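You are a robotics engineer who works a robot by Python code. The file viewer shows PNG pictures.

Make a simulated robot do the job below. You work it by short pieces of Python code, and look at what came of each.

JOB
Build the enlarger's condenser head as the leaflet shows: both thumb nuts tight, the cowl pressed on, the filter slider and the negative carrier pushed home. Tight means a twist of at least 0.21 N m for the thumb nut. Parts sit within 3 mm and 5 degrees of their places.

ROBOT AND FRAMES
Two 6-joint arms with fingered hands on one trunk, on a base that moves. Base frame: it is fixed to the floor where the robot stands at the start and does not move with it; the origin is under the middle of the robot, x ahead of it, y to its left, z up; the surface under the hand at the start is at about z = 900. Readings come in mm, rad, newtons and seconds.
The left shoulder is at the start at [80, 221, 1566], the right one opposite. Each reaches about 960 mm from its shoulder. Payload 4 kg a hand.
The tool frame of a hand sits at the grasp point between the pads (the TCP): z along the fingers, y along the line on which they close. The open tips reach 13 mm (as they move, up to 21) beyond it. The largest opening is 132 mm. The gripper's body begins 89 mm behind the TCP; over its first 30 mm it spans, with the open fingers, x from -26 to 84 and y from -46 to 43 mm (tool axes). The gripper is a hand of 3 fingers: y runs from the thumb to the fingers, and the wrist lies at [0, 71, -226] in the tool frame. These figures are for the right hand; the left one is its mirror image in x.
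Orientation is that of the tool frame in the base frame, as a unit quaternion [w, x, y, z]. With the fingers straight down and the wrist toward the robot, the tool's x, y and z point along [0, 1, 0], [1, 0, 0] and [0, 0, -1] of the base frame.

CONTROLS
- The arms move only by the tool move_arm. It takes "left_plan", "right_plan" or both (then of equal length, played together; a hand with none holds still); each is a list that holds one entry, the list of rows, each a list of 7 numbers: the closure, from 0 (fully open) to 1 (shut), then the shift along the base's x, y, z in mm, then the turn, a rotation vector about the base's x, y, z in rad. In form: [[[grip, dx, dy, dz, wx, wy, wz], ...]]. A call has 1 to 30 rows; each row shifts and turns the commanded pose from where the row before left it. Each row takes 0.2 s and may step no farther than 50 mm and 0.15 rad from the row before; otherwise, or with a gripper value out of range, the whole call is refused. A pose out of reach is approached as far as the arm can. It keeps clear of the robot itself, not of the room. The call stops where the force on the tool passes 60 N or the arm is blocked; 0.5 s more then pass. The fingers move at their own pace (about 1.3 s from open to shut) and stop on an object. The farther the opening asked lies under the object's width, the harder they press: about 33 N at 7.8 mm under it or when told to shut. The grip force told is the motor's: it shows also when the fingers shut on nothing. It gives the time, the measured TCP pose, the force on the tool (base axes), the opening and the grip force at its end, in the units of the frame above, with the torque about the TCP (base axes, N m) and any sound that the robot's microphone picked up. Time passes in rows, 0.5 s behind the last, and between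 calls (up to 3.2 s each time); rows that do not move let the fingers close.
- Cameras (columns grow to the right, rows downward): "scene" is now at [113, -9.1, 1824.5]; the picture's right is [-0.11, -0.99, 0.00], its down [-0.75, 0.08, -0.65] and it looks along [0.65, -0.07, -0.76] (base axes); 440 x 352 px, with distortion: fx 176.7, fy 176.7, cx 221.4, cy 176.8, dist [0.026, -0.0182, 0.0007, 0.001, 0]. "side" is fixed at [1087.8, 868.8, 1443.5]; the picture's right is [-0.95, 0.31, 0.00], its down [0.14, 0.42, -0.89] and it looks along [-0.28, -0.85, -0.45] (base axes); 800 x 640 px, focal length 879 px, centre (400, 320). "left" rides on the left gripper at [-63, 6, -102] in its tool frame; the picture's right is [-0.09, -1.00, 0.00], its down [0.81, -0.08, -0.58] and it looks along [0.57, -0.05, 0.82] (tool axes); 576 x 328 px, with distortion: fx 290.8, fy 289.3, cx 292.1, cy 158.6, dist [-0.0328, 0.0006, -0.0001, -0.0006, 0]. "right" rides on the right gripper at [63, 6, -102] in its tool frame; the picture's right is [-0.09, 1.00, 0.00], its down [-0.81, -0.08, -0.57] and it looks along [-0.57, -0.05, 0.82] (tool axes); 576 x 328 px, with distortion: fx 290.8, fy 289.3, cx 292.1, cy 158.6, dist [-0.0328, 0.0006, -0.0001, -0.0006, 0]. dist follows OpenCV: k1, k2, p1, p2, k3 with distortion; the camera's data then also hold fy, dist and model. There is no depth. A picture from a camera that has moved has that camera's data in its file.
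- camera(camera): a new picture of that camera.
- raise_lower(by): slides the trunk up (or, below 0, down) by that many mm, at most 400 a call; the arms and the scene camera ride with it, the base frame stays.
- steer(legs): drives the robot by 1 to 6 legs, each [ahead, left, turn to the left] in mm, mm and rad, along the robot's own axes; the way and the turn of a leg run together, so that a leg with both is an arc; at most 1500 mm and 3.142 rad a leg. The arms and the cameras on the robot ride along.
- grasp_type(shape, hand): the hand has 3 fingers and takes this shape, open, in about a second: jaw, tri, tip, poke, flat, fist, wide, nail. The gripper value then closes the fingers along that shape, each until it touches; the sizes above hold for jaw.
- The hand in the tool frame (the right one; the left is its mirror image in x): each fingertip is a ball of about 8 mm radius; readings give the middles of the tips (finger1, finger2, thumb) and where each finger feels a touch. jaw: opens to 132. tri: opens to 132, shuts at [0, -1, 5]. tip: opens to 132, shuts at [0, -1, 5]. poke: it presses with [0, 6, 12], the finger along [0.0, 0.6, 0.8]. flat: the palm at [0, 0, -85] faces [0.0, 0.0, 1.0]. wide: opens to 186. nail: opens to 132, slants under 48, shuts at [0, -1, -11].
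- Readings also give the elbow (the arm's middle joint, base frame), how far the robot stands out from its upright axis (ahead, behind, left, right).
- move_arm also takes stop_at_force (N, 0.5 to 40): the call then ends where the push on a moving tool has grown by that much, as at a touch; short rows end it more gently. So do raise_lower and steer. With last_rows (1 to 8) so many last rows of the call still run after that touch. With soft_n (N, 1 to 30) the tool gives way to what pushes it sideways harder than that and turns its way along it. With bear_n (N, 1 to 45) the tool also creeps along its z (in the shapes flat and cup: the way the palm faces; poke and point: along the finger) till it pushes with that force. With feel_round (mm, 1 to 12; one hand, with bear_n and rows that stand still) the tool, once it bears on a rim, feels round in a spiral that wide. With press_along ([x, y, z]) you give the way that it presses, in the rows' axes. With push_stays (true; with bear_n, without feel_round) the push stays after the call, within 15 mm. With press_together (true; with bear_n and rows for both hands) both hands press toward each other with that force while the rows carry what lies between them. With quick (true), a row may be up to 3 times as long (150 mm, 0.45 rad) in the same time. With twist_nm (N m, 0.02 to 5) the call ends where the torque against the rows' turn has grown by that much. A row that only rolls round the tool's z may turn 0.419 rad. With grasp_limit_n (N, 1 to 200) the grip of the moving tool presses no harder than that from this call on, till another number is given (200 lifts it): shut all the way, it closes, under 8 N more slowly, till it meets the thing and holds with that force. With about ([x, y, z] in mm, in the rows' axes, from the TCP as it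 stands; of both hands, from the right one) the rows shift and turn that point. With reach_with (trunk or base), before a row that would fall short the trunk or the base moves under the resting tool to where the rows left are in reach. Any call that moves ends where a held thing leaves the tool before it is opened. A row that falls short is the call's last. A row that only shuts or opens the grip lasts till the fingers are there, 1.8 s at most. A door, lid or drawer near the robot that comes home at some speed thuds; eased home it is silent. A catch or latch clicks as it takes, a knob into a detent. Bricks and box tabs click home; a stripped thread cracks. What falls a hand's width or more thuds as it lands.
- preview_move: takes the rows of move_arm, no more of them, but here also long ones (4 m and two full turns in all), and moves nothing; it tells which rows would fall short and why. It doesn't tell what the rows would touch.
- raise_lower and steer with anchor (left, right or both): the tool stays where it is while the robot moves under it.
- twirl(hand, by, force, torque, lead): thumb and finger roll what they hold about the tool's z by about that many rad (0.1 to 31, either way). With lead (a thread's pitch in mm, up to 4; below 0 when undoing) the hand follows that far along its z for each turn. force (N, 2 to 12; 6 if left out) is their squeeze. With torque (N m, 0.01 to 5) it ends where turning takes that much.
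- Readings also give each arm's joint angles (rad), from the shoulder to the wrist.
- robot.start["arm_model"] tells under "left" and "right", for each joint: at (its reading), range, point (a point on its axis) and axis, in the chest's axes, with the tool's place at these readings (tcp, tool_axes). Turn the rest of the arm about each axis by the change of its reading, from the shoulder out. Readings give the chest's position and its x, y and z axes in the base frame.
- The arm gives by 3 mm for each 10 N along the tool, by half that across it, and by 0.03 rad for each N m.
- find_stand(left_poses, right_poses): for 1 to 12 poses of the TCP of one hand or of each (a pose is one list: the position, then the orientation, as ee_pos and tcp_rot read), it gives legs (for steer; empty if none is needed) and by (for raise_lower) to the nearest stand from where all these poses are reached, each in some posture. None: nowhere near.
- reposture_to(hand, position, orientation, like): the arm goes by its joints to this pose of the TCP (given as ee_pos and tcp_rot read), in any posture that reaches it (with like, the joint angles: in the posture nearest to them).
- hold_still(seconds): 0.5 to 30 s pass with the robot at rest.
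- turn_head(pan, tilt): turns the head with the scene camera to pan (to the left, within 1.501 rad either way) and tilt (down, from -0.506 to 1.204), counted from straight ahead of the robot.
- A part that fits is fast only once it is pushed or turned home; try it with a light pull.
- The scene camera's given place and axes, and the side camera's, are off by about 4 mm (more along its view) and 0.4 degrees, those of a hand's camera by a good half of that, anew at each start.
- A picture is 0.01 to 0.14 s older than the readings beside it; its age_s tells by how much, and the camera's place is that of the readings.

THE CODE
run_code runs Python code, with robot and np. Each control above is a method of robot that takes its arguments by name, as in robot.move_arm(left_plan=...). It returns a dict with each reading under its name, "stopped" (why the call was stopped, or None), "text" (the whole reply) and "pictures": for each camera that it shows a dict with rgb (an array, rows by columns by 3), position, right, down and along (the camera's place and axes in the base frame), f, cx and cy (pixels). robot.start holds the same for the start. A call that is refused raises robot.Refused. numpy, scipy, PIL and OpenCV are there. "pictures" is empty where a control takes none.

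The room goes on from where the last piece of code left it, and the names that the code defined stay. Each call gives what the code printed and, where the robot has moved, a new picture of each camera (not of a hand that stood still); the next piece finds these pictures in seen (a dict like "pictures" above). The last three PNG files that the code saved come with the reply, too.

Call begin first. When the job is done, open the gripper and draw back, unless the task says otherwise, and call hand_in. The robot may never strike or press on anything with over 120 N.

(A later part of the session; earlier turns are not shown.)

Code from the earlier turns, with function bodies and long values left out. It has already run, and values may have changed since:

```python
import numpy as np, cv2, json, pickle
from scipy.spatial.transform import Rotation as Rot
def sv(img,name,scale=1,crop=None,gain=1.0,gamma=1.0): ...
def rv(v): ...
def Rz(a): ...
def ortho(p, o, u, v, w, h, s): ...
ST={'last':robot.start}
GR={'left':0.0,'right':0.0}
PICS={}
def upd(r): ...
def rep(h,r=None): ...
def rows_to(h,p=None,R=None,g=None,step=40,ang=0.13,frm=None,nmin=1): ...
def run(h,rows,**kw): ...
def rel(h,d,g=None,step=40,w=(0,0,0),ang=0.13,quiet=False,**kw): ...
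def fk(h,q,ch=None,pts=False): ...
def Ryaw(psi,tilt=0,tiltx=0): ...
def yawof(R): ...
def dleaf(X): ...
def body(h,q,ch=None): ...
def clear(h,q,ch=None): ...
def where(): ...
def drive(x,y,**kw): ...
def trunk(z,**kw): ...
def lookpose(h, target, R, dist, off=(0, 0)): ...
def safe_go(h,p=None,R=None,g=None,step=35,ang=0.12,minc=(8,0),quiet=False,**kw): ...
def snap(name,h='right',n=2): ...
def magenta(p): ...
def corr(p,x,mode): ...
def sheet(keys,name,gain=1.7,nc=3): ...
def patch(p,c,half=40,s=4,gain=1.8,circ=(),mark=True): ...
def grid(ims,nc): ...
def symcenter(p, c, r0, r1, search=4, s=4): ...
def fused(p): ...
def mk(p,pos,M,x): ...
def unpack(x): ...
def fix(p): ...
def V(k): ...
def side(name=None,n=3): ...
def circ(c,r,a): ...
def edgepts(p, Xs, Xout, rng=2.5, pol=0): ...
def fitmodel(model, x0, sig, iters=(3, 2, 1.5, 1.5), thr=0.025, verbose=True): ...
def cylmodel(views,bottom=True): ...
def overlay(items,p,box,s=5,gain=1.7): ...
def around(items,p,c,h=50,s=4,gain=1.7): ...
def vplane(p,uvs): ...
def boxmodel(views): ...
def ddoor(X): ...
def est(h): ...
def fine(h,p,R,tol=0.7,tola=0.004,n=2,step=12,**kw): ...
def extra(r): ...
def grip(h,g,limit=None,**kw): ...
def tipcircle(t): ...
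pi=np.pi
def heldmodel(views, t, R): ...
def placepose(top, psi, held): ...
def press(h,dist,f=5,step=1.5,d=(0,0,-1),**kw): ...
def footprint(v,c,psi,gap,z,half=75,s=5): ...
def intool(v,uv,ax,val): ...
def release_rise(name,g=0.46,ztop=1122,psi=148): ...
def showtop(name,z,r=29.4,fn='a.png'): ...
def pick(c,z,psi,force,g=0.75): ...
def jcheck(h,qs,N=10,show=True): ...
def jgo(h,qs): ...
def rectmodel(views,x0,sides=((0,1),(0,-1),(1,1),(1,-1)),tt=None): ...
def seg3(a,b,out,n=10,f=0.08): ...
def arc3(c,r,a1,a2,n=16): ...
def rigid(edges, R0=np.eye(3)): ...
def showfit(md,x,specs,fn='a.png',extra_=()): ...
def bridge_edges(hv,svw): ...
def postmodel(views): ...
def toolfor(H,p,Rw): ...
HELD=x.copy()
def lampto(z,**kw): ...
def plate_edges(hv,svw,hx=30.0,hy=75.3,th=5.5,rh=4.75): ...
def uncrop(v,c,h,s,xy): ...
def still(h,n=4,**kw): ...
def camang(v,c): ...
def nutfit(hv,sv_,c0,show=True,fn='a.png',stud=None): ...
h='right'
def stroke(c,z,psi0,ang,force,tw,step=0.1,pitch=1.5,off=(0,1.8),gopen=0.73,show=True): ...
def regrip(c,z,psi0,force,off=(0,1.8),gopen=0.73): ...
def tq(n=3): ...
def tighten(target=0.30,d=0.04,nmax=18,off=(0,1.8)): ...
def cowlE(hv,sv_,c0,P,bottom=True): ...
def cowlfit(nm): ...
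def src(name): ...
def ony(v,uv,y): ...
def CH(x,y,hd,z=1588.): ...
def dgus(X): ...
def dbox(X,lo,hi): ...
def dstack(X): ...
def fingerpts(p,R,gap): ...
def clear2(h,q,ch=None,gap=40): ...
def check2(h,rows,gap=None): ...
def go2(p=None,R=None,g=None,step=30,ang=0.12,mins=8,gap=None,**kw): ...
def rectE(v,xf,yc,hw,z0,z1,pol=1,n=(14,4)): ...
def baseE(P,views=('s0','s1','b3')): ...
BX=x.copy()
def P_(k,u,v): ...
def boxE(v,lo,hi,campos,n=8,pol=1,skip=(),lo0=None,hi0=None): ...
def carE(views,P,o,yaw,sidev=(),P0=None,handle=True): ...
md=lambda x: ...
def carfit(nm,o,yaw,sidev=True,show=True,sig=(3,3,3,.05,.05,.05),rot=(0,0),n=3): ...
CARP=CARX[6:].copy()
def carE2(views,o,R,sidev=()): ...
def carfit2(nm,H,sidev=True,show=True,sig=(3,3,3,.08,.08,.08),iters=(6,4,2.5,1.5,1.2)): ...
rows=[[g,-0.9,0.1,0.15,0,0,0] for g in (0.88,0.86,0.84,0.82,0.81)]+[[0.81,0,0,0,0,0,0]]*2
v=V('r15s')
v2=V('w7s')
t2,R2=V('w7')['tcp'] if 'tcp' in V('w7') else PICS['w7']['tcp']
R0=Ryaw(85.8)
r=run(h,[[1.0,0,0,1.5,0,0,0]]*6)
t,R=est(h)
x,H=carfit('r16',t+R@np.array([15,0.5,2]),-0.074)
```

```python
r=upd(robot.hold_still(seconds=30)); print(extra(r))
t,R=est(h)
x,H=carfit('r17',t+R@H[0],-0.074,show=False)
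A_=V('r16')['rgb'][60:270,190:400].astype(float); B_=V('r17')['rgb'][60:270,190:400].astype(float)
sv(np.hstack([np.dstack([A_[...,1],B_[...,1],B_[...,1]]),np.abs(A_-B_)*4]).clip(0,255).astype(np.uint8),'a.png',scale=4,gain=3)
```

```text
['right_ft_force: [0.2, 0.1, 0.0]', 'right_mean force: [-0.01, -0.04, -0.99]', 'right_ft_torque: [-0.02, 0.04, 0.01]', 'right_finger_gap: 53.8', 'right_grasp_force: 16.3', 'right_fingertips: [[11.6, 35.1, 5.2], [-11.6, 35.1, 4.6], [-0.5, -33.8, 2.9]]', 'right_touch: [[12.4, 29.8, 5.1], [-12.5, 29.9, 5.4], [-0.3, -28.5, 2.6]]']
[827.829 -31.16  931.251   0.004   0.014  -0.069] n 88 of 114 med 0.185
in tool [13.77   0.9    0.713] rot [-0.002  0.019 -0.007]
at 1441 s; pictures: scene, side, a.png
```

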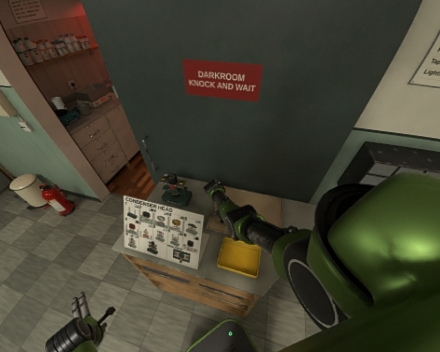

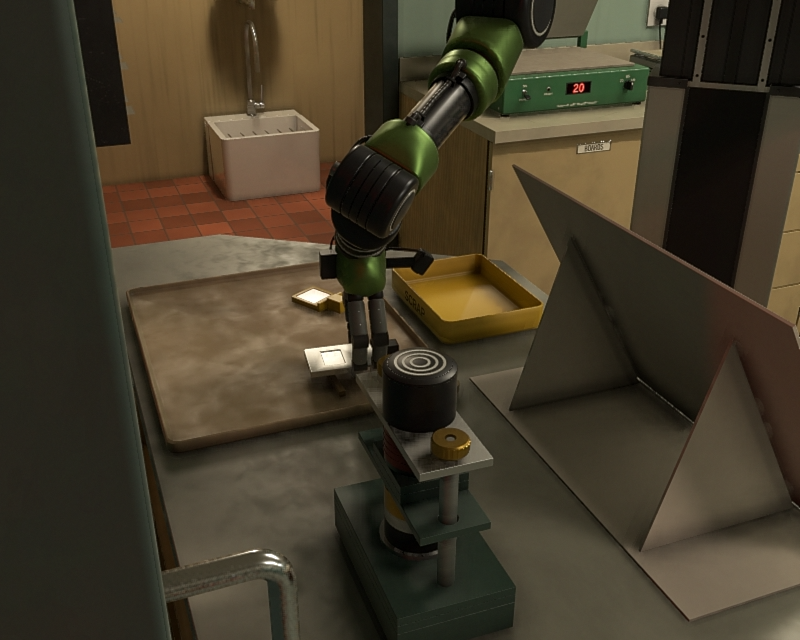

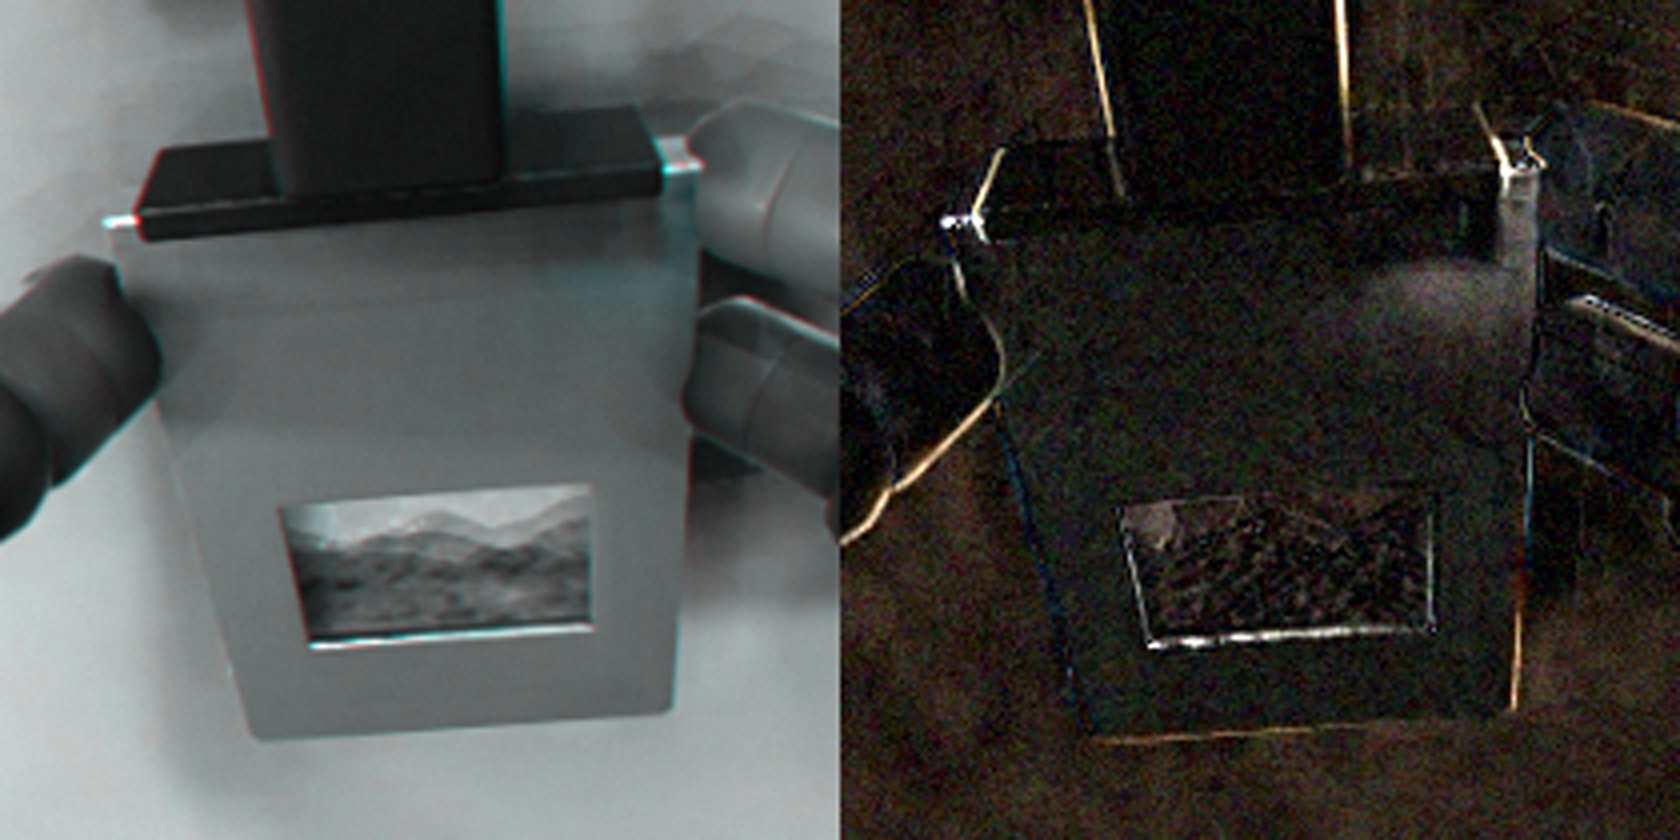

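```python
Hcar=H
rel(h,[0,-5,45],step=10)
ok=go2([800,-110,1060],Ryaw(125),step=18,ang=0.07,gap=54)
if ok: ok=go2([690,-150,1125],Ryaw(172),step=18,ang=0.07,gap=54)
rr=ST['last']; print(rr['robot x, y, heading'],rr['stands out'],rr['right_joint angles'],rr['right_elbow'],extra(rr))
qR=np.array(rr['right_joint angles']); qL=np.array(rr['left_joint angles'])
path=[(197,-258,0.884),(60,-200,1.2),(60,-100,1.57),(60,1040,1.57),(60,1040,0.6),(200,1040,-0.3),(560,1040,-0.3)]
for A_,B_ in zip(path[:-1],path[1:]):
    w={}
    for s in np.linspace(0,1,14):
        b=np.array(A_)*(1-s)+np.array(B_)*s; ch=CH(*b)
        for k,val in clear2(h,qR,ch,gap=54).items(): w[k]=min(w.get(k,1e9),val)
        c=clear('left',qL,ch); w['Lleaf']=min(w.get('Lleaf',1e9),c[0]); w['Ldoor']=min(w.get('Ldoor',1e9),c[1])
    print(B_,w,fk(h,qR,ch)[0].round(),fk('left',qL,ch)[0].round())
```

```text
right t 1443.4 pos [840.9 -38.  977.5] z [ 0.004  0.002 -1.   ] y [0.076 0.997 0.002] F [0.0, 0.1, -0.9] T [0.01, 0.0, -0.01] gap 53.8 gf 16.4 stop None {'right_touch': [[11.6, 29.9, 4.7], [-11.8, 29.8, 4.4], [-1.2, -28.4, 3.0]]}
{'leaf': 75, 'gus': 154, 'stack': 194, 'door': 229, 'jm': np.float64(0.06), 'err': np.float64(0.0)}
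right t 1446.0 pos [ 800.6 -110.7 1059.2] z [-0.001 -0.003 -1.   ] y [-0.576  0.817 -0.001] F [-0.2, -0.4, -1.2] T [-0.02, -0.02, 0.01] gap 53.8 gf 15.8 stop None {'right_touch': [[11.3, 30.1, 4.8], [-12.3, 30.6, 5.6], [-0.2, -28.2, 3.2]]}
{'leaf': 92, 'gus': 179, 'stack': 306, 'door': 292, 'jm': np.float64(0.19), 'err': np.float64(0.0)}
right t 1449.2 pos [ 688.8 -149.8 1126.2] z [ 0.004 -0.005 -1.   ] y [-0.99   0.14  -0.005] F [0.4, -0.5, -0.8] T [-0.03, 0.02, -0.01] gap 53.9 gf 15.8 stop None {'right_touch': [[11.8, 30.1, 4.7], [-12.1, 30.2, 5.4], [-0.1, -27.6, 3.1]]}
[196.5, -260.1, 0.884] [510.0, 290.0, 348.0, 379.0] [0.106, -0.192, 0.0, 2.292, -0.541, -1.616, -2.386] [394.4, -364.8, 1213.0] ['right_ft_force: [0.4, -0.5, -0.8]', 'right_ft_torque: [-0.03, 0.02, -0.01]', 'right_finger_gap: 53.9', 'right_grasp_force: 15.8', 'right_fingertips: [[11.6, 35.1, 5.2], [-11.6, 35.1, 4.6], [-0.5, -33.8, 2.9]]', 'right_touch: [[11.8, 30.1, 4.7], [-12.1, 30.2, 5.4], [-0.1, -27.6, 3.1]]']
(60, -200, 1.2) {'leaf': 34, 'gus': 94, 'stack': 347, 'door': 379, 'Lleaf': 303, 'Ldoor': 832} [ 493.   53. 1129.] [ -74.  323. 1042.]
(60, -100, 1.57) {'leaf': 93, 'gus': 105, 'stack': 355, 'door': 562, 'Lleaf': 546, 'Ldoor': 1106} [ 372.  293. 1129.] [-254.  340. 1042.]
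(60, 1040, 1.57) {'leaf': 189, 'gus': 201, 'stack': 432, 'door': 613, 'Lleaf': 655, 'Ldoor': 1146} [ 372. 1433. 1129.] [-254. 1480. 1042.]
(60, 1040, 0.6) {'leaf': 512, 'gus': 594, 'stack': 635, 'door': 441, 'Lleaf': 876, 'Ldoor': 779} [ 560. 1005. 1129.] [ 245. 1548. 1042.]
(200, 1040, -0.3) {'leaf': 186, 'gus': 252, 'stack': 391, 'door': 444, 'Lleaf': 696, 'Ldoor': 384} [ 483.  626. 1129.] [ 713. 1210. 1042.]
(560, 1040, -0.3) {'leaf': 130, 'gus': 218, 'stack': 189, 'door': 200, 'Lleaf': 696, 'Ldoor': 24} [ 843.  626. 1129.] [1073. 1210. 1042.]
at 1449 s; pictures: scene, right, side
```

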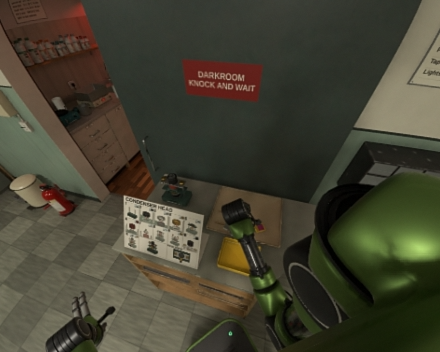

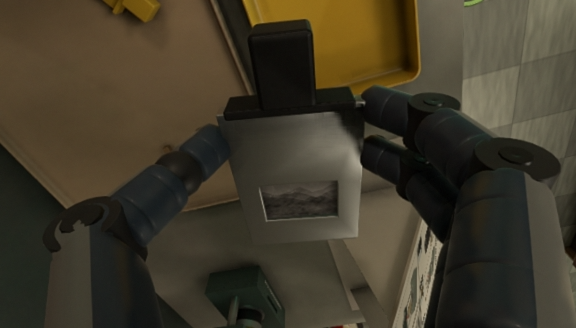

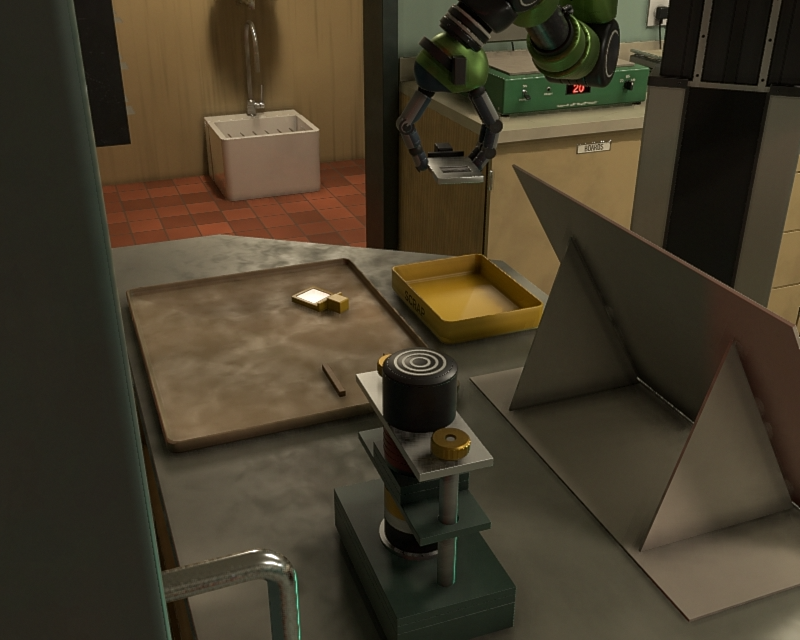

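```python
hd=ST['last']['robot x, y, heading'][2]
rel('left',-110*np.array([np.cos(hd),np.sin(hd),0]),step=25)
def turn(hd1):
    hd=ST['last']['robot x, y, heading'][2]
    r=upd(robot.steer(legs=[[0.0,0.0,float(hd1-hd)]])); print('turn',r['stopped'],r['robot x, y, heading'],r['stands out']); return r
drive(20,-240)
turn(1.57)
print(extra(ST['last']))
upd(robot.turn_head(pan=-0.3,tilt=0.8))
```

```text
left t 1450.3 pos [ 199.1  238.8 1041.5] z [ 0.323  0.68  -0.658] y [0.282 0.595 0.753] F [0.2, 0.3, -0.7] T [0.0, -0.01, 0.03] gap 131.9 gf 0.2 stop None {'right_touch': [[10.6, 29.9, 5.0], [-12.0, 30.4, 4.9], [-0.3, -27.9, 2.7]]}
drive None [24.3, -237.8, 0.887] [20.6, -238.2, 1587.1] [453.0, 290.0, 349.0, 377.0]
turn None [21.8, -240.6, 1.564] [454.0, 290.0, 348.0, 379.0]
['right_ft_force: [0.3, 0.5, -1.7]', 'right_ft_torque: [-0.01, -0.05, 0.0]', 'right_finger_gap: 53.9', 'right_grasp_force: 16.0', 'right_fingertips: [[11.6, 35.1, 5.2], [-11.6, 35.1, 4.6], [-0.5, -33.8, 2.9]]', 'right_touch: [[12.1, 29.3, 4.9], [-10.6, 30.4, 5.2], [0.2, -27.9, 3.7]]']
at 1456 s; pictures: scene, right, left, side
```

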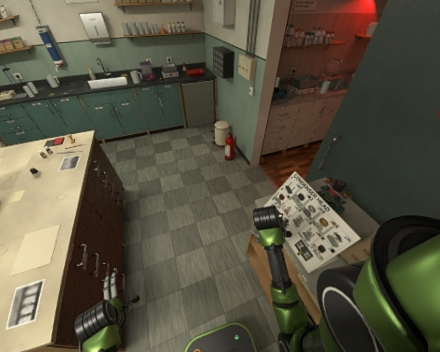

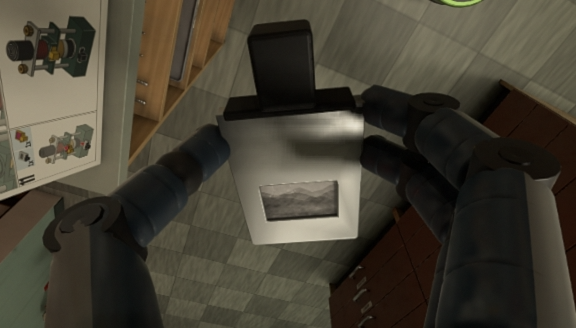

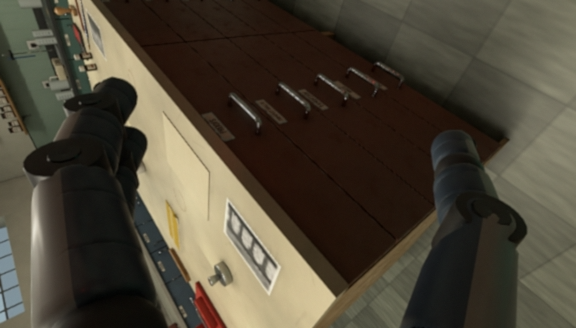

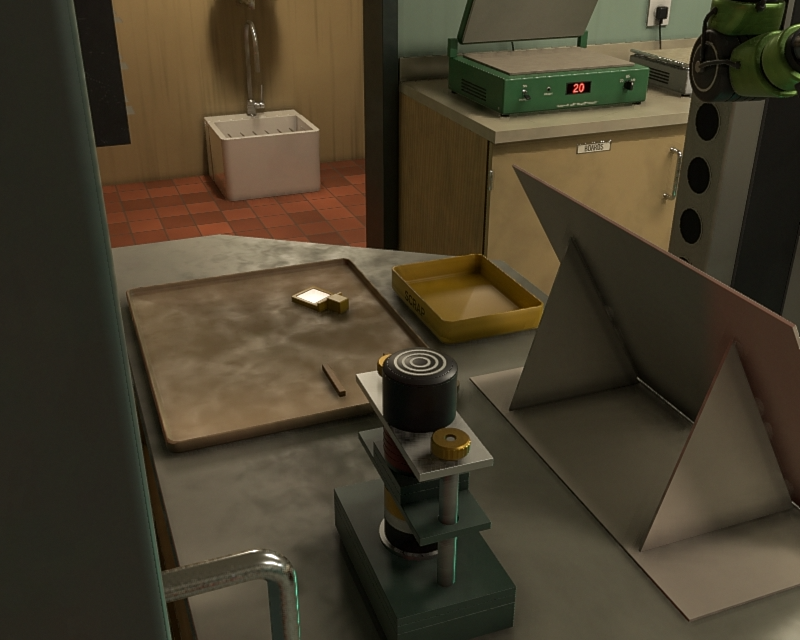

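```python
r=drive(50,1030)
if not ST['last']['stopped']:
    turn(-0.3)
    upd(robot.turn_head(pan=-0.3,tilt=0.95))
print(extra(ST['last']))
```

```text
drive None [41.4, 1034.5, 1.589] [36.7, 1039.9, 1587.8] [454.0, 290.0, 348.0, 379.0]
turn None [37.4, 1035.4, -0.287] [454.0, 290.0, 347.0, 380.0]
['right_ft_force: [-0.1, -0.2, -0.8]', 'right_ft_torque: [0.03, 0.0, -0.01]', 'right_finger_gap: 53.5', 'right_grasp_force: 16.0', 'right_fingertips: [[11.9, 34.8, 5.0], [-11.4, 36.0, 5.2], [-0.5, -33.8, 2.9]]', 'right_touch: [[12.1, 30.5, 4.7], [-11.8, 30.1, 5.1], [-0.3, -27.8, 3.2]]']
at 1469 s; pictures: scene, right, left, side
```

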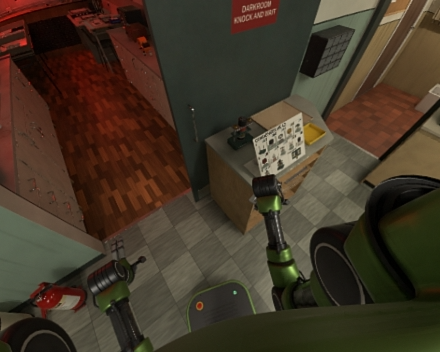

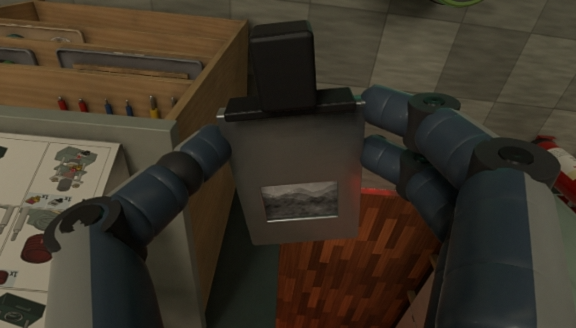

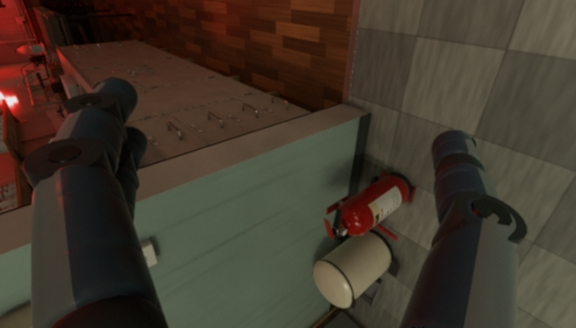

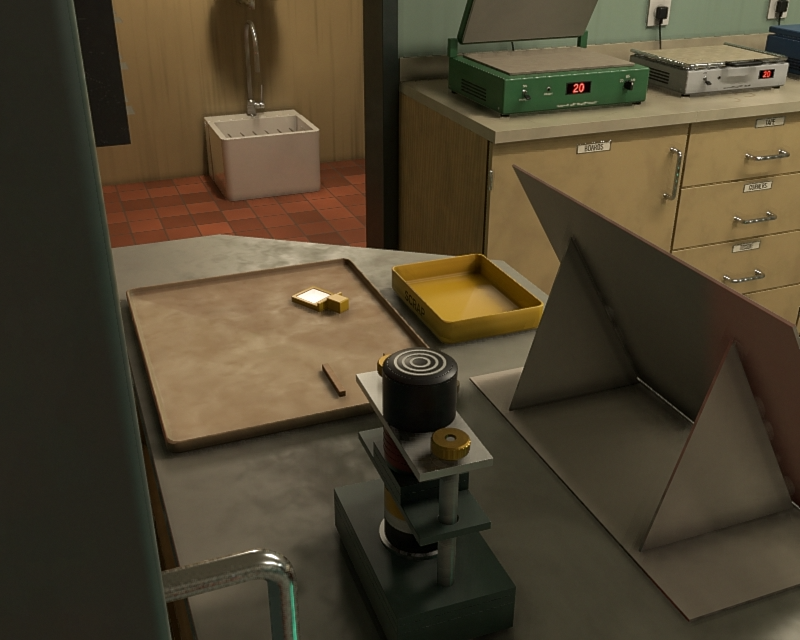

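```python
drive(560,1025)
upd(robot.turn_head(pan=-0.75,tilt=0.95))
print(est(h)[0],extra(ST['last']))
def carpts(p,R,Hh,P_=None):
    L,w=(CARP[0],CARP[1]) if P_ is None else P_
    X=np.array([[xx,yy,zz] for xx in (-32,0,L/2,L) for yy in (-w,0,w) for zz in (-6,0)]); return p+(Hh[0]+X@Hh[1].T)@R.T
def clear2(h,q,ch=None,gap=40,held=None):
    X,r=body(h,q,ch); p,R=fk(h,q,ch); Xf,rf=fingerpts(p,R,gap); Xa=np.vstack([X,Xf]); ra=np.r_[r,rf]
    out=dict(leaf=round((dleaf(Xa)-ra).min()),gus=round((dgus(Xa)-ra).min()),stack=round((dstack(Xa)-ra).min()),door=round((ddoor(Xa)-ra).min()))
    if HELD[0] is not None:
        C=carpts(p,R,*HELD[0]); out['held']=round(min(dstack(C).min(),dleaf(C).min(),dgus(C).min(),C[:,2].min()-900))
    return out
HELD=[(Hcar,None)]
R1=Ryaw(92); frm=None; allrows=[]
for p in ([790,590,1060],[762,540,960],[760,420,950],[760,312,945]):
    allrows+=rows_to(h,p,R1,frm=frm,step=20); frm=(np.array(p,float),R1); print(p,check2(h,allrows,gap=54))
print(np.abs(V('r17s')['rgb'].astype(float)-V('w7s')['rgb']).mean())
side('chk',3)
A_=V('r16s')['rgb'][330:640,320:530].astype(float); B_=V('chk')['rgb'][330:640,320:530].astype(float)
sv(np.dstack([A_[...,1],B_[...,1],B_[...,1]]).clip(0,255).astype(np.uint8),'a.png',scale=3,gain=2)
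```

```text
drive None [552.7, 1033.0, -0.28] [555.5, 1030.2, 1586.4] [455.0, 290.0, 348.0, 379.0]
[ 845.642  620.157 1124.275] ['right_ft_force: [-0.2, -0.2, -1.1]', 'right_ft_torque: [0.02, -0.01, -0.01]', 'right_finger_gap: 53.5', 'right_grasp_force: 16.3', 'right_fingertips: [[11.9, 34.8, 5.0], [-11.4, 36.0, 5.2], [-0.5, -33.8, 2.9]]', 'right_touch: [[12.3, 30.1, 4.4], [-11.8, 30.5, 5.1], [-0.1, -28.1, 2.7]]']
[790, 590, 1060] {'leaf': 151, 'gus': 228, 'stack': 148, 'door': 208, 'held': 152, 'jm': np.float64(0.31), 'err': np.float64(0.0)}
[762, 540, 960] {'leaf': 115, 'gus': 154, 'stack': 112, 'door': 208, 'held': 52, 'jm': np.float64(0.31), 'err': np.float64(0.0)}
[760, 420, 950] {'leaf': 59, 'gus': 63, 'stack': 55, 'door': 208, 'held': 9, 'jm': np.float64(0.31), 'err': np.float64(0.0)}
[760, 312, 945] {'leaf': 31, 'gus': 24, 'stack': 50, 'door': 208, 'held': 9, 'jm': np.float64(0.31), 'err': np.float64(0.0)}
12.60018359375
at 1474 s; pictures: scene, right, left, side, a.png
```

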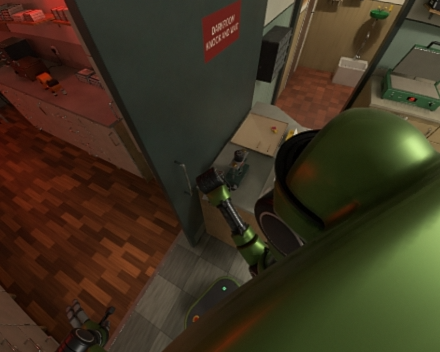

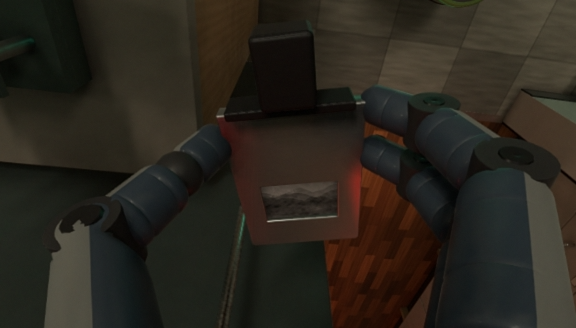

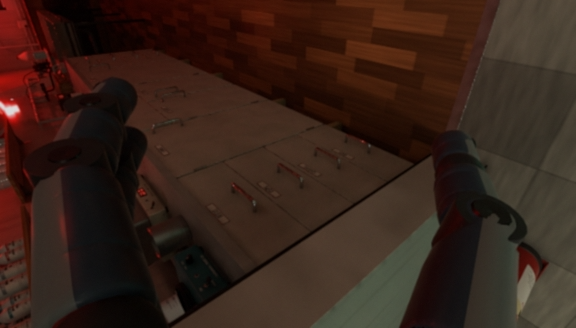

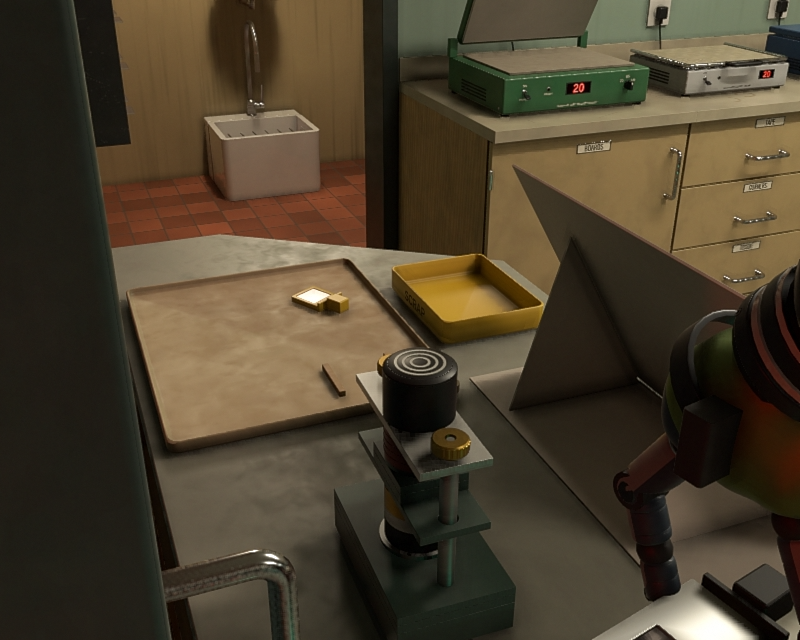

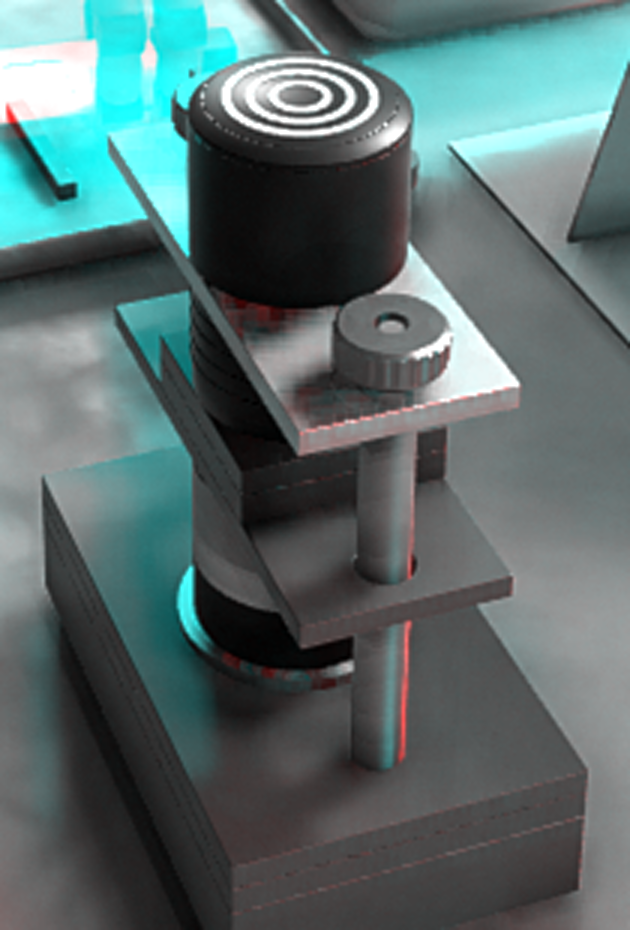

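```python
ok=go2([790,590,1060],R1,step=18,gap=54)
if ok: ok=go2([756,500,965],R1,step=15,gap=54)
snap('t0',n=3); side('t0s',3)
Rb=Rz(BX[5]); ob=np.array([BX[0],BX[1],0])
def basepts():
    hx,hy,zt,hw,z0,z1=BX[6:12]; L=lambda A,B:np.linspace(A,B,14)
    return [L([-hx,-hy,zt],[-hx,hy,zt])@Rb.T+ob,L([-hx,hy,zt],[hx,hy,zt])@Rb.T+ob,L([-hx,hy,900],[-hx,hy,zt])@Rb.T+ob,L([-hx,-hw,z0],[-hx,hw,z0])@Rb.T+ob,L([-hx,-hw,z1],[-hx,hw,z1])@Rb.T+ob,L([-hx,-hy,900.3],[-hx,hy,900.3])@Rb.T+ob]
sv(overlay(basepts(),V('t0'),(0,0,576,328),3,2.6),'a.png')
```

```text
{'leaf': 151, 'gus': 228, 'stack': 148, 'door': 208, 'held': 152, 'jm': np.float64(0.31), 'err': np.float64(0.0)}
right t 1475.1 pos [ 791.5  589.5 1061.3] z [ 0.    -0.002 -1.   ] y [-0.04   0.999 -0.002] F [0.1, 0.1, 0.0] T [-0.01, 0.01, -0.01] gap 53.5 gf 16.1 stop None {'right_touch': [[10.6, 30.2, 4.3], [-12.7, 29.5, 5.1], [-0.4, -28.0, 2.7]]}
{'leaf': 79, 'gus': 120, 'stack': 92, 'door': 246, 'held': 57, 'jm': np.float64(0.41), 'err': np.float64(0.0)}
right t 1477.6 pos [755.4 502.7 965.5] z [-0.002  0.008 -1.   ] y [-0.032  0.999  0.008] F [-1.0, -0.2, -0.9] T [0.01, 0.01, -0.01] gap 52.6 gf 16.3 stop None {'right_touch': [[12.2, 30.3, 5.0], [-11.4, 29.8, 4.8], [0.4, -27.9, 4.2]]}
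at 1478 s; pictures: scene, right, side, a.png
```

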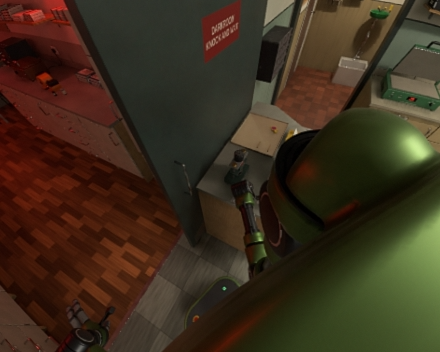

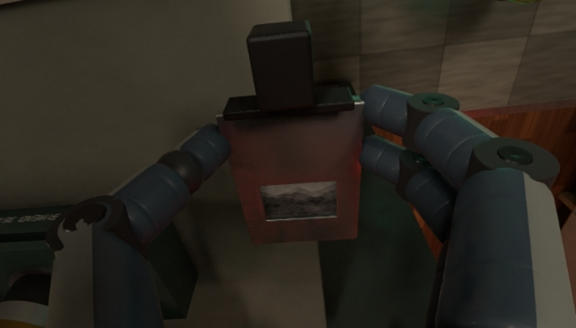

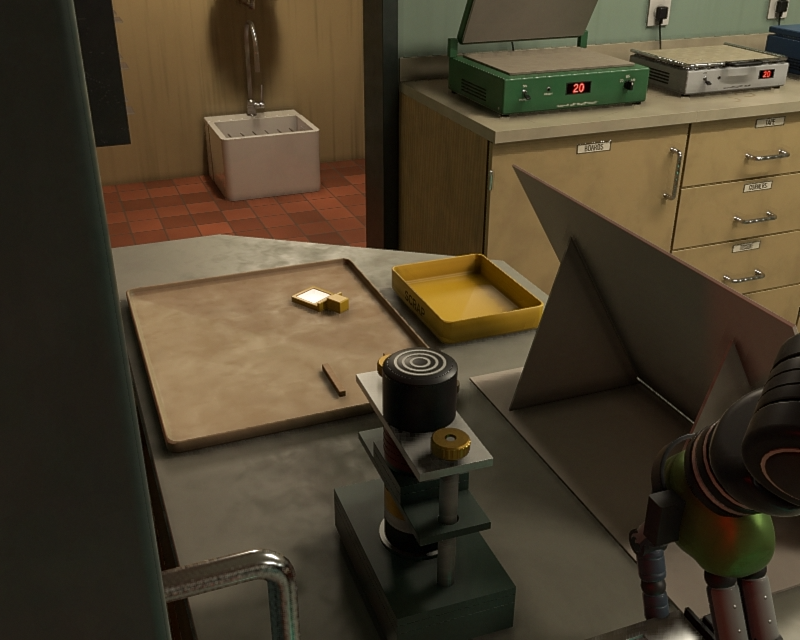

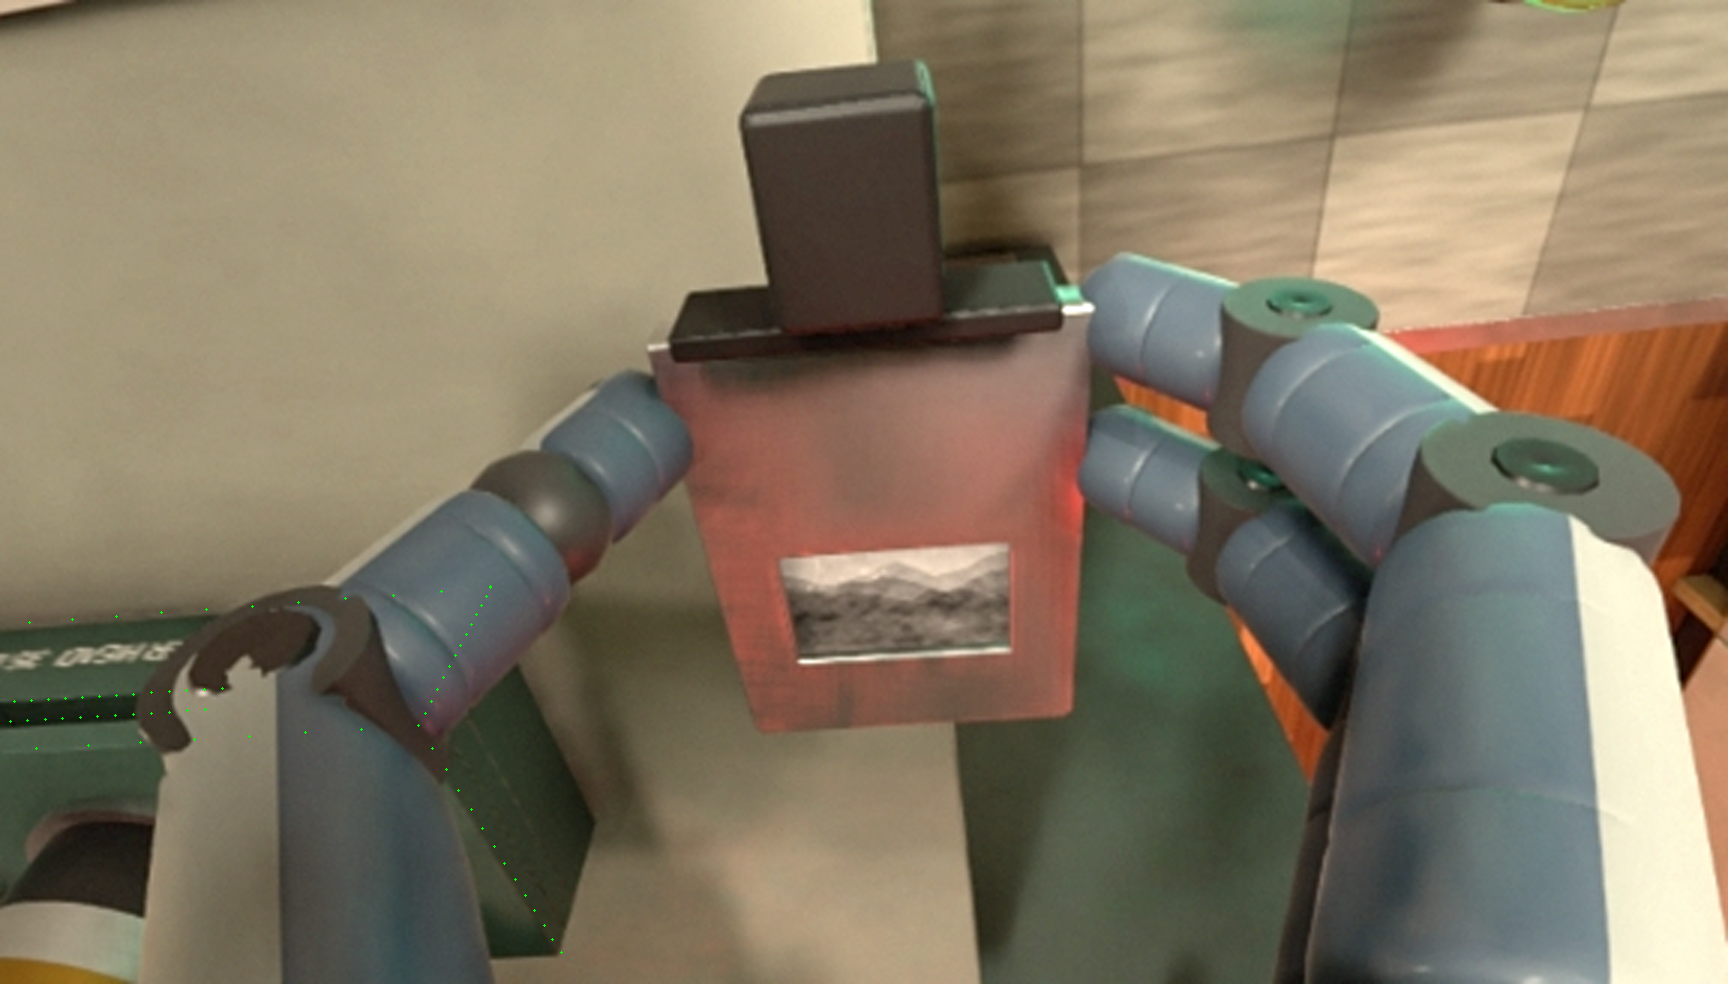

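```python
ok=go2([755,400,948],R1,step=12,gap=54,stop_at_force=4)
if ok and not ok['stopped']: ok=go2([758,309.8,940],R1,step=10,gap=54,stop_at_force=4)
snap('t1',n=4); side('t1s',4)
t,R=est(h); o=t+R@Hcar[0]; Rw=R@Hcar[1]
L=lambda A,B:np.linspace(A,B,14)
bl=[L([CARP[0],-CARP[1],0],[CARP[0],CARP[1],0])@Rw.T+o,L([0,CARP[1],0],[CARP[0],CARP[1],0])@Rw.T+o,L([0,-CARP[1],0],[CARP[0],-CARP[1],0])@Rw.T+o,L([0,CARP[1],-6],[CARP[0],CARP[1],-6])@Rw.T+o]
c=[825,313,933]
sv(np.hstack([around(basepts()+bl,V('t1'),c,80,6,2.8),around(basepts()+bl,V('t1s'),c,80,6,2.6)]),'a.png')
```

```text
{'leaf': 45, 'gus': 44, 'stack': 56, 'door': 283, 'held': 14, 'jm': np.float64(0.46), 'err': np.float64(0.0)}
right t 1482.2 pos [754.5 400.  948.5] z [ 0.002  0.    -1.   ] y [-0.034  0.999 -0.   ] F [-0.4, -0.7, -1.6] T [-0.01, 0.02, 0.02] gap 52.7 gf 16.2 stop None {'right_touch': [[11.9, 29.7, 5.3], [-11.5, 29.9, 5.2], [0.3, -28.1, 4.9]]}
{'leaf': 28, 'gus': 19, 'stack': 55, 'door': 290, 'held': 15, 'jm': np.float64(0.39), 'err': np.float64(0.0)}
right t 1486.5 pos [757.8 308.6 939.4] z [ 0.002  0.    -1.   ] y [-0.03  1.   -0.  ] F [-0.2, -0.3, -0.3] T [0.0, 0.01, 0.0] gap 52.7 gf 15.7 stop None {'right_touch': [[11.5, 29.5, 5.3], [-12.0, 29.8, 4.8], [0.2, -28.3, 3.6]]}
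at 1486 s; pictures: scene, right, side, a.png
```

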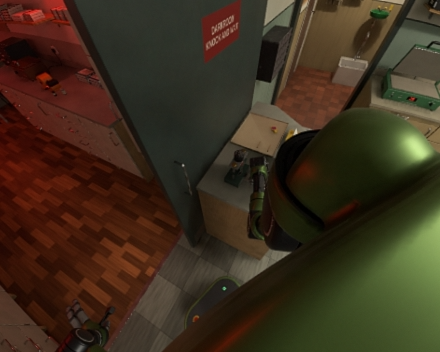

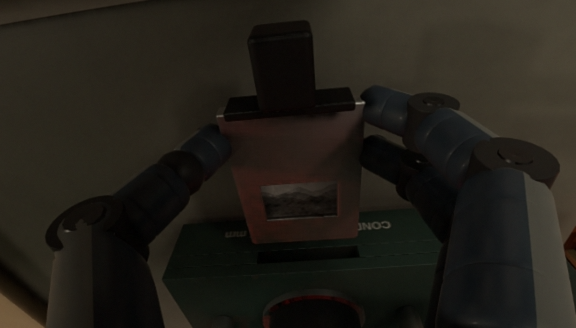

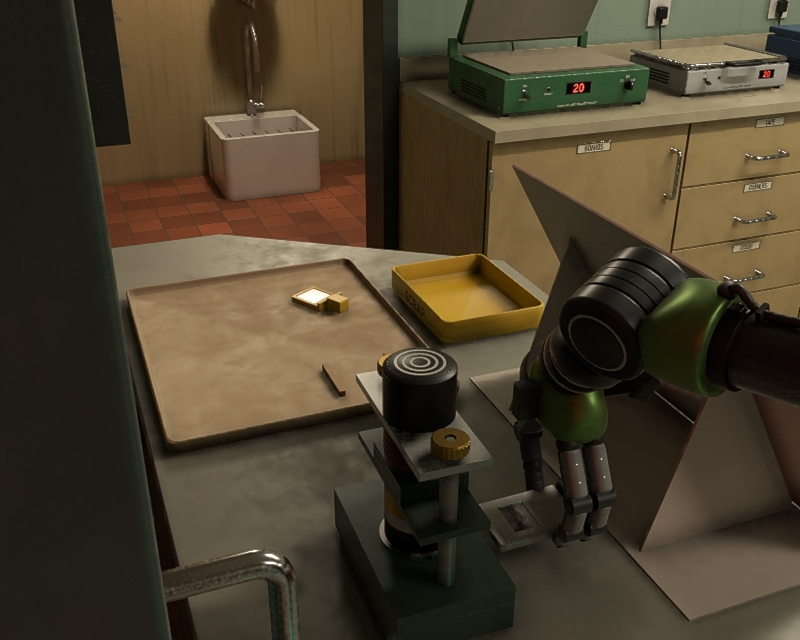

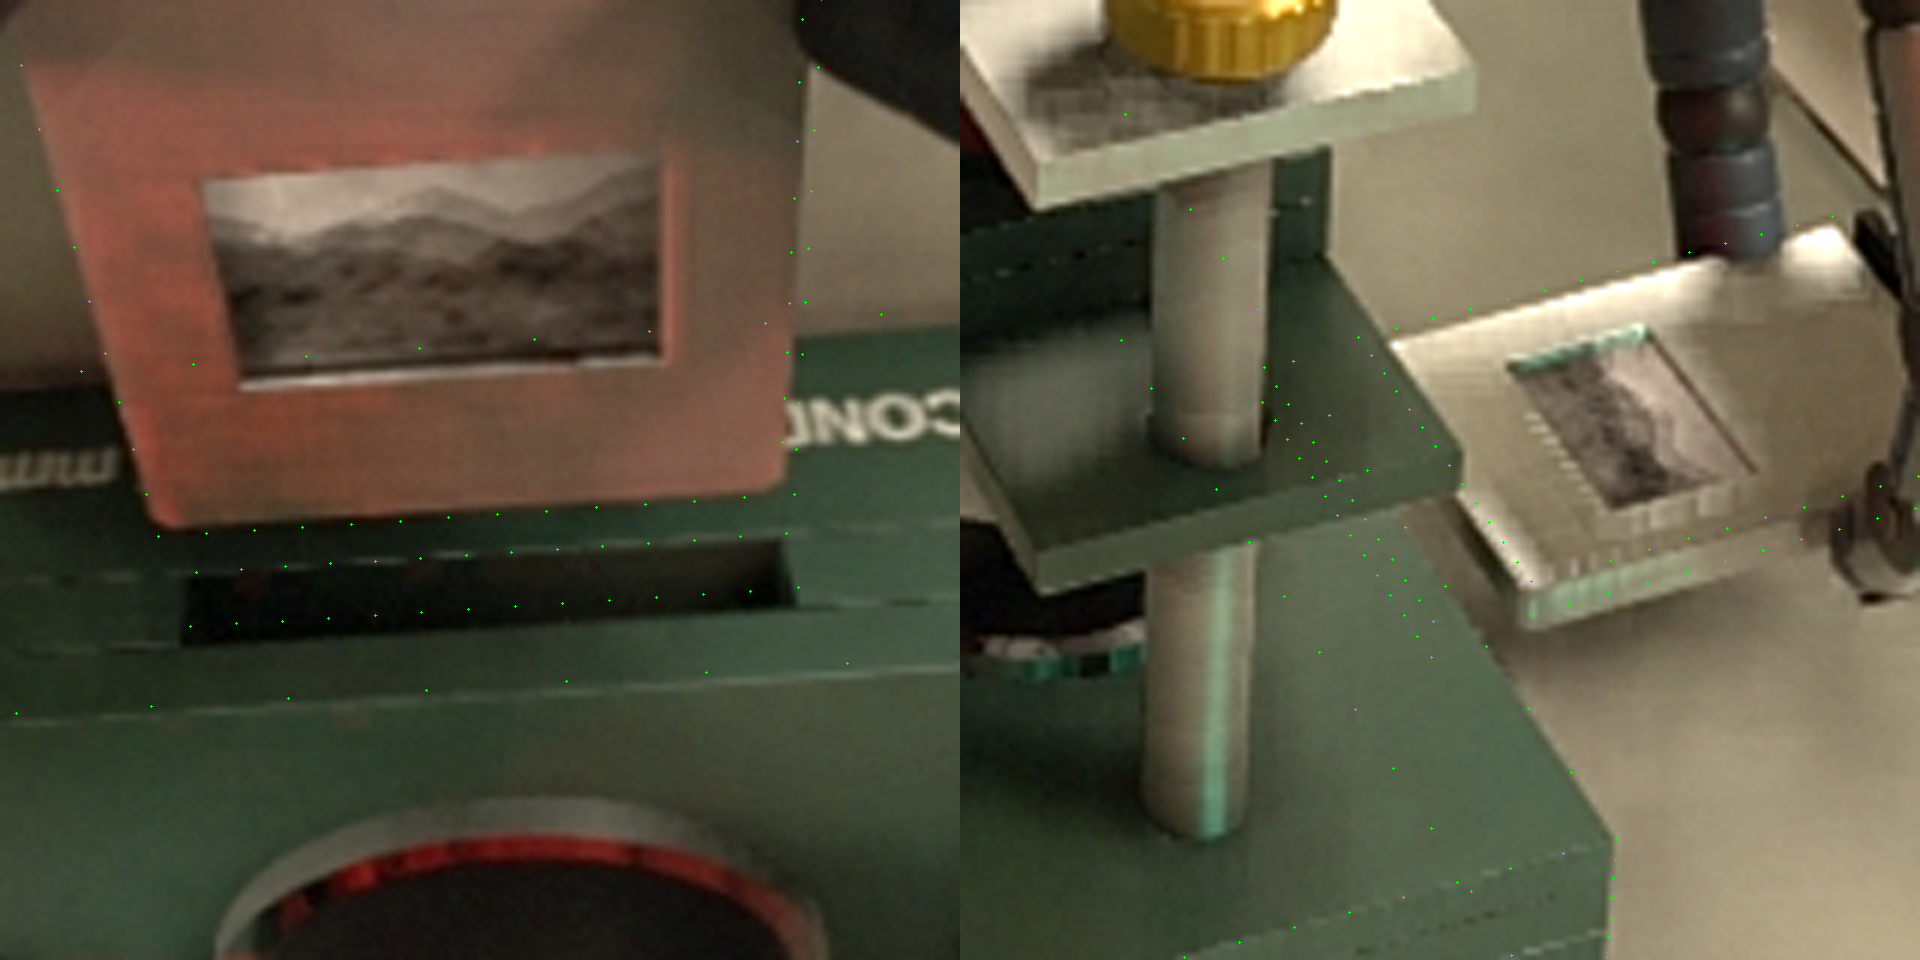

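```python
v=V('w7s'); o_=ob+Rb@np.array([55,85.1,950.])
im=ortho(v,o_,-Rb[:,0],[0,0,-1],110,55,10).astype(float)
prof=im[:,350:1000].mean((1,2)); zs=950-np.arange(len(prof))/10
from scipy.ndimage import gaussian_filter1d as gf1
hp=prof-gf1(prof,20)
print([(round(zs[i],1),round(hp[i],2)) for i in range(2,len(prof)-2) if abs(hp[i])>0.25 and abs(hp[i])>=abs(hp[i-1]) and abs(hp[i])>abs(hp[i+1])])
sv(im.astype(np.uint8),'b.png',gain=4)
def shiftE(E,d): return [(v,(A+d,B+d),pol) for v,(A,B),pol in E]
def relfit(hv,sv_,Hh,show=True,slot=(928.8,936.3),ins=False):
    t,R=PICS[hv]['tcp']; t,R=est(h); o=t+R@Hh[0]; Rw=R@Hh[1]
    hx,hy,zt,hw=BX[6:10]; L,w,th,ft,fw,fh,hl,hw2,hh,hb,w0,w1,ww=CARP
    def md(x):
        z0,z1=x[9:11]
        Eb=[e for e in rectE(hv,-hx,0,hw,z0,z1)]
        if ins: Eb=[]
        Eb+=[(hv,seg3([-hx,-hy,zt],[0,-hy,zt],[0,-1,0],8),1),(hv,seg3([-hx,-hy,901],[-hx,-hy,zt],[0,-1,0],8),1),(hv,seg3([-hx,-hy,900.3],[-hx,-48,900.3],[0,0,-1],6),1),(hv,seg3([-hx,42,900.3],[-hx,62,900.3],[0,0,-1],6),1),
             (hv,arc3([0,0,zt+3.5],28.6,pi-1.0,pi+1.0,14),0) ][:4]
        Ec=[(hv,seg3([w0,-ww,0],[w0,ww,0],[-1,0,0],8),-1),(hv,seg3([40,w,0],[L-(30 if ins else 0),w,0],[0,1,0],10),0),(hv,seg3([25,-w,0],[L-(30 if ins else 0),-w,0],[0,-1,0],12),0),(hv,seg3([0,-fw,fh],[0,fw,fh],[1,0,0],10),1),
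            (hv,seg3([-ft-hl,-hw2,-hb],[-ft-hl,hw2,-hb],[-1,0,0],6),1),(hv,seg3([-ft-hl,-hw2,hh],[-ft,-hw2,hh],[0,-1,0],6),1),(hv,seg3([-ft-hl,hw2,hh],[-ft,hw2,hh],[0,1,0],6),1)]
        if not ins: Ec+=[(hv,seg3([L,-w,0],[L,w,0],[1,0,0],14),-1)]
        Es=[(sv_,seg3([25,-w,0],[L-12,-w,0],[0,-1,.2],12),-1),(sv_,seg3([42,w,-6],[L,w,-6],[0,0.3,-1],10),0),(sv_,seg3([w0,-ww,0],[w0,ww,0],[-1,0,0],8),0)]
        if not ins: Es+=[(sv_,seg3([L,8,0],[L,w,0],[1,0,0],6),-1),(sv_,seg3([L,w,-1],[L,w,-5],[1,0,0],3,0.1),-1)]
        Rc_=rv(x[3:6])@Rw; d=x[6:9]
        out=[(V(v),A@Rb.T+ob+d,B@Rb.T+ob+d,pol) for v,(A,B),pol in Eb]
        out+=[(V(v),A@Rc_.T+x[:3]+d,B@Rc_.T+x[:3]+d,pol) for v,(A,B),pol in Ec]
        out+=[(V(v),A@Rc_.T+x[:3],B@Rc_.T+x[:3],pol) for v,(A,B),pol in Es]
        return out
    x=fitmodel(md,list(o)+[0,0,0,0,0,0,*slot],np.array([2,2,2,.03,.03,.03,1,1,1,.3,.3]),iters=(4,2.5,1.5,1.2),thr=0.004)
    Rc_=Rb.T@rv(x[3:6])@Rw; oc=Rb.T@(x[:3]-ob)+[hx,0,0]; tip=oc+Rc_@[L,0,0]
    print('rel: origin',oc.round(2),'tip(top)',tip.round(2),'rot',Rot.from_matrix(Rc_).as_rotvec().round(3))
    if show: showfit(md,x,[(hv,[805,312,933],120,4,2.8),(sv_,[815,313,933],80,6,2.6)],'a.png')
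    return oc,tip,Rc_
oc,tip,Rc_=relfit('t1','t1s',Hcar)
```

```text
[(np.float64(946.3), np.float64(-1.51)), (np.float64(944.7), np.float64(5.97)), (np.float64(943.2), np.float64(-2.22)), (np.float64(938.4), np.float64(-0.5)), (np.float64(936.9), np.float64(1.44)), (np.float64(935.3), np.float64(-0.51)), (np.float64(930.6), np.float64(-2.87)), (np.float64(928.9), np.float64(8.72)), (np.float64(927.3), np.float64(-3.13)), (np.float64(913.1), np.float64(0.87)), (np.float64(903.6), np.float64(-1.95)), (np.float64(901.6), np.float64(1.61))]
[743.999 309.614 937.055  -0.005   0.014  -0.004   0.349  -0.737   1.515 928.272 936.534] n 165 of 175 med 0.205
rel: origin [-96.28  -0.5  937.05] tip(top) [-15.57  -0.57 934.53] rot [-0.002  0.031 -0.001]
at 1486 s; pictures: b.png, a.png
```

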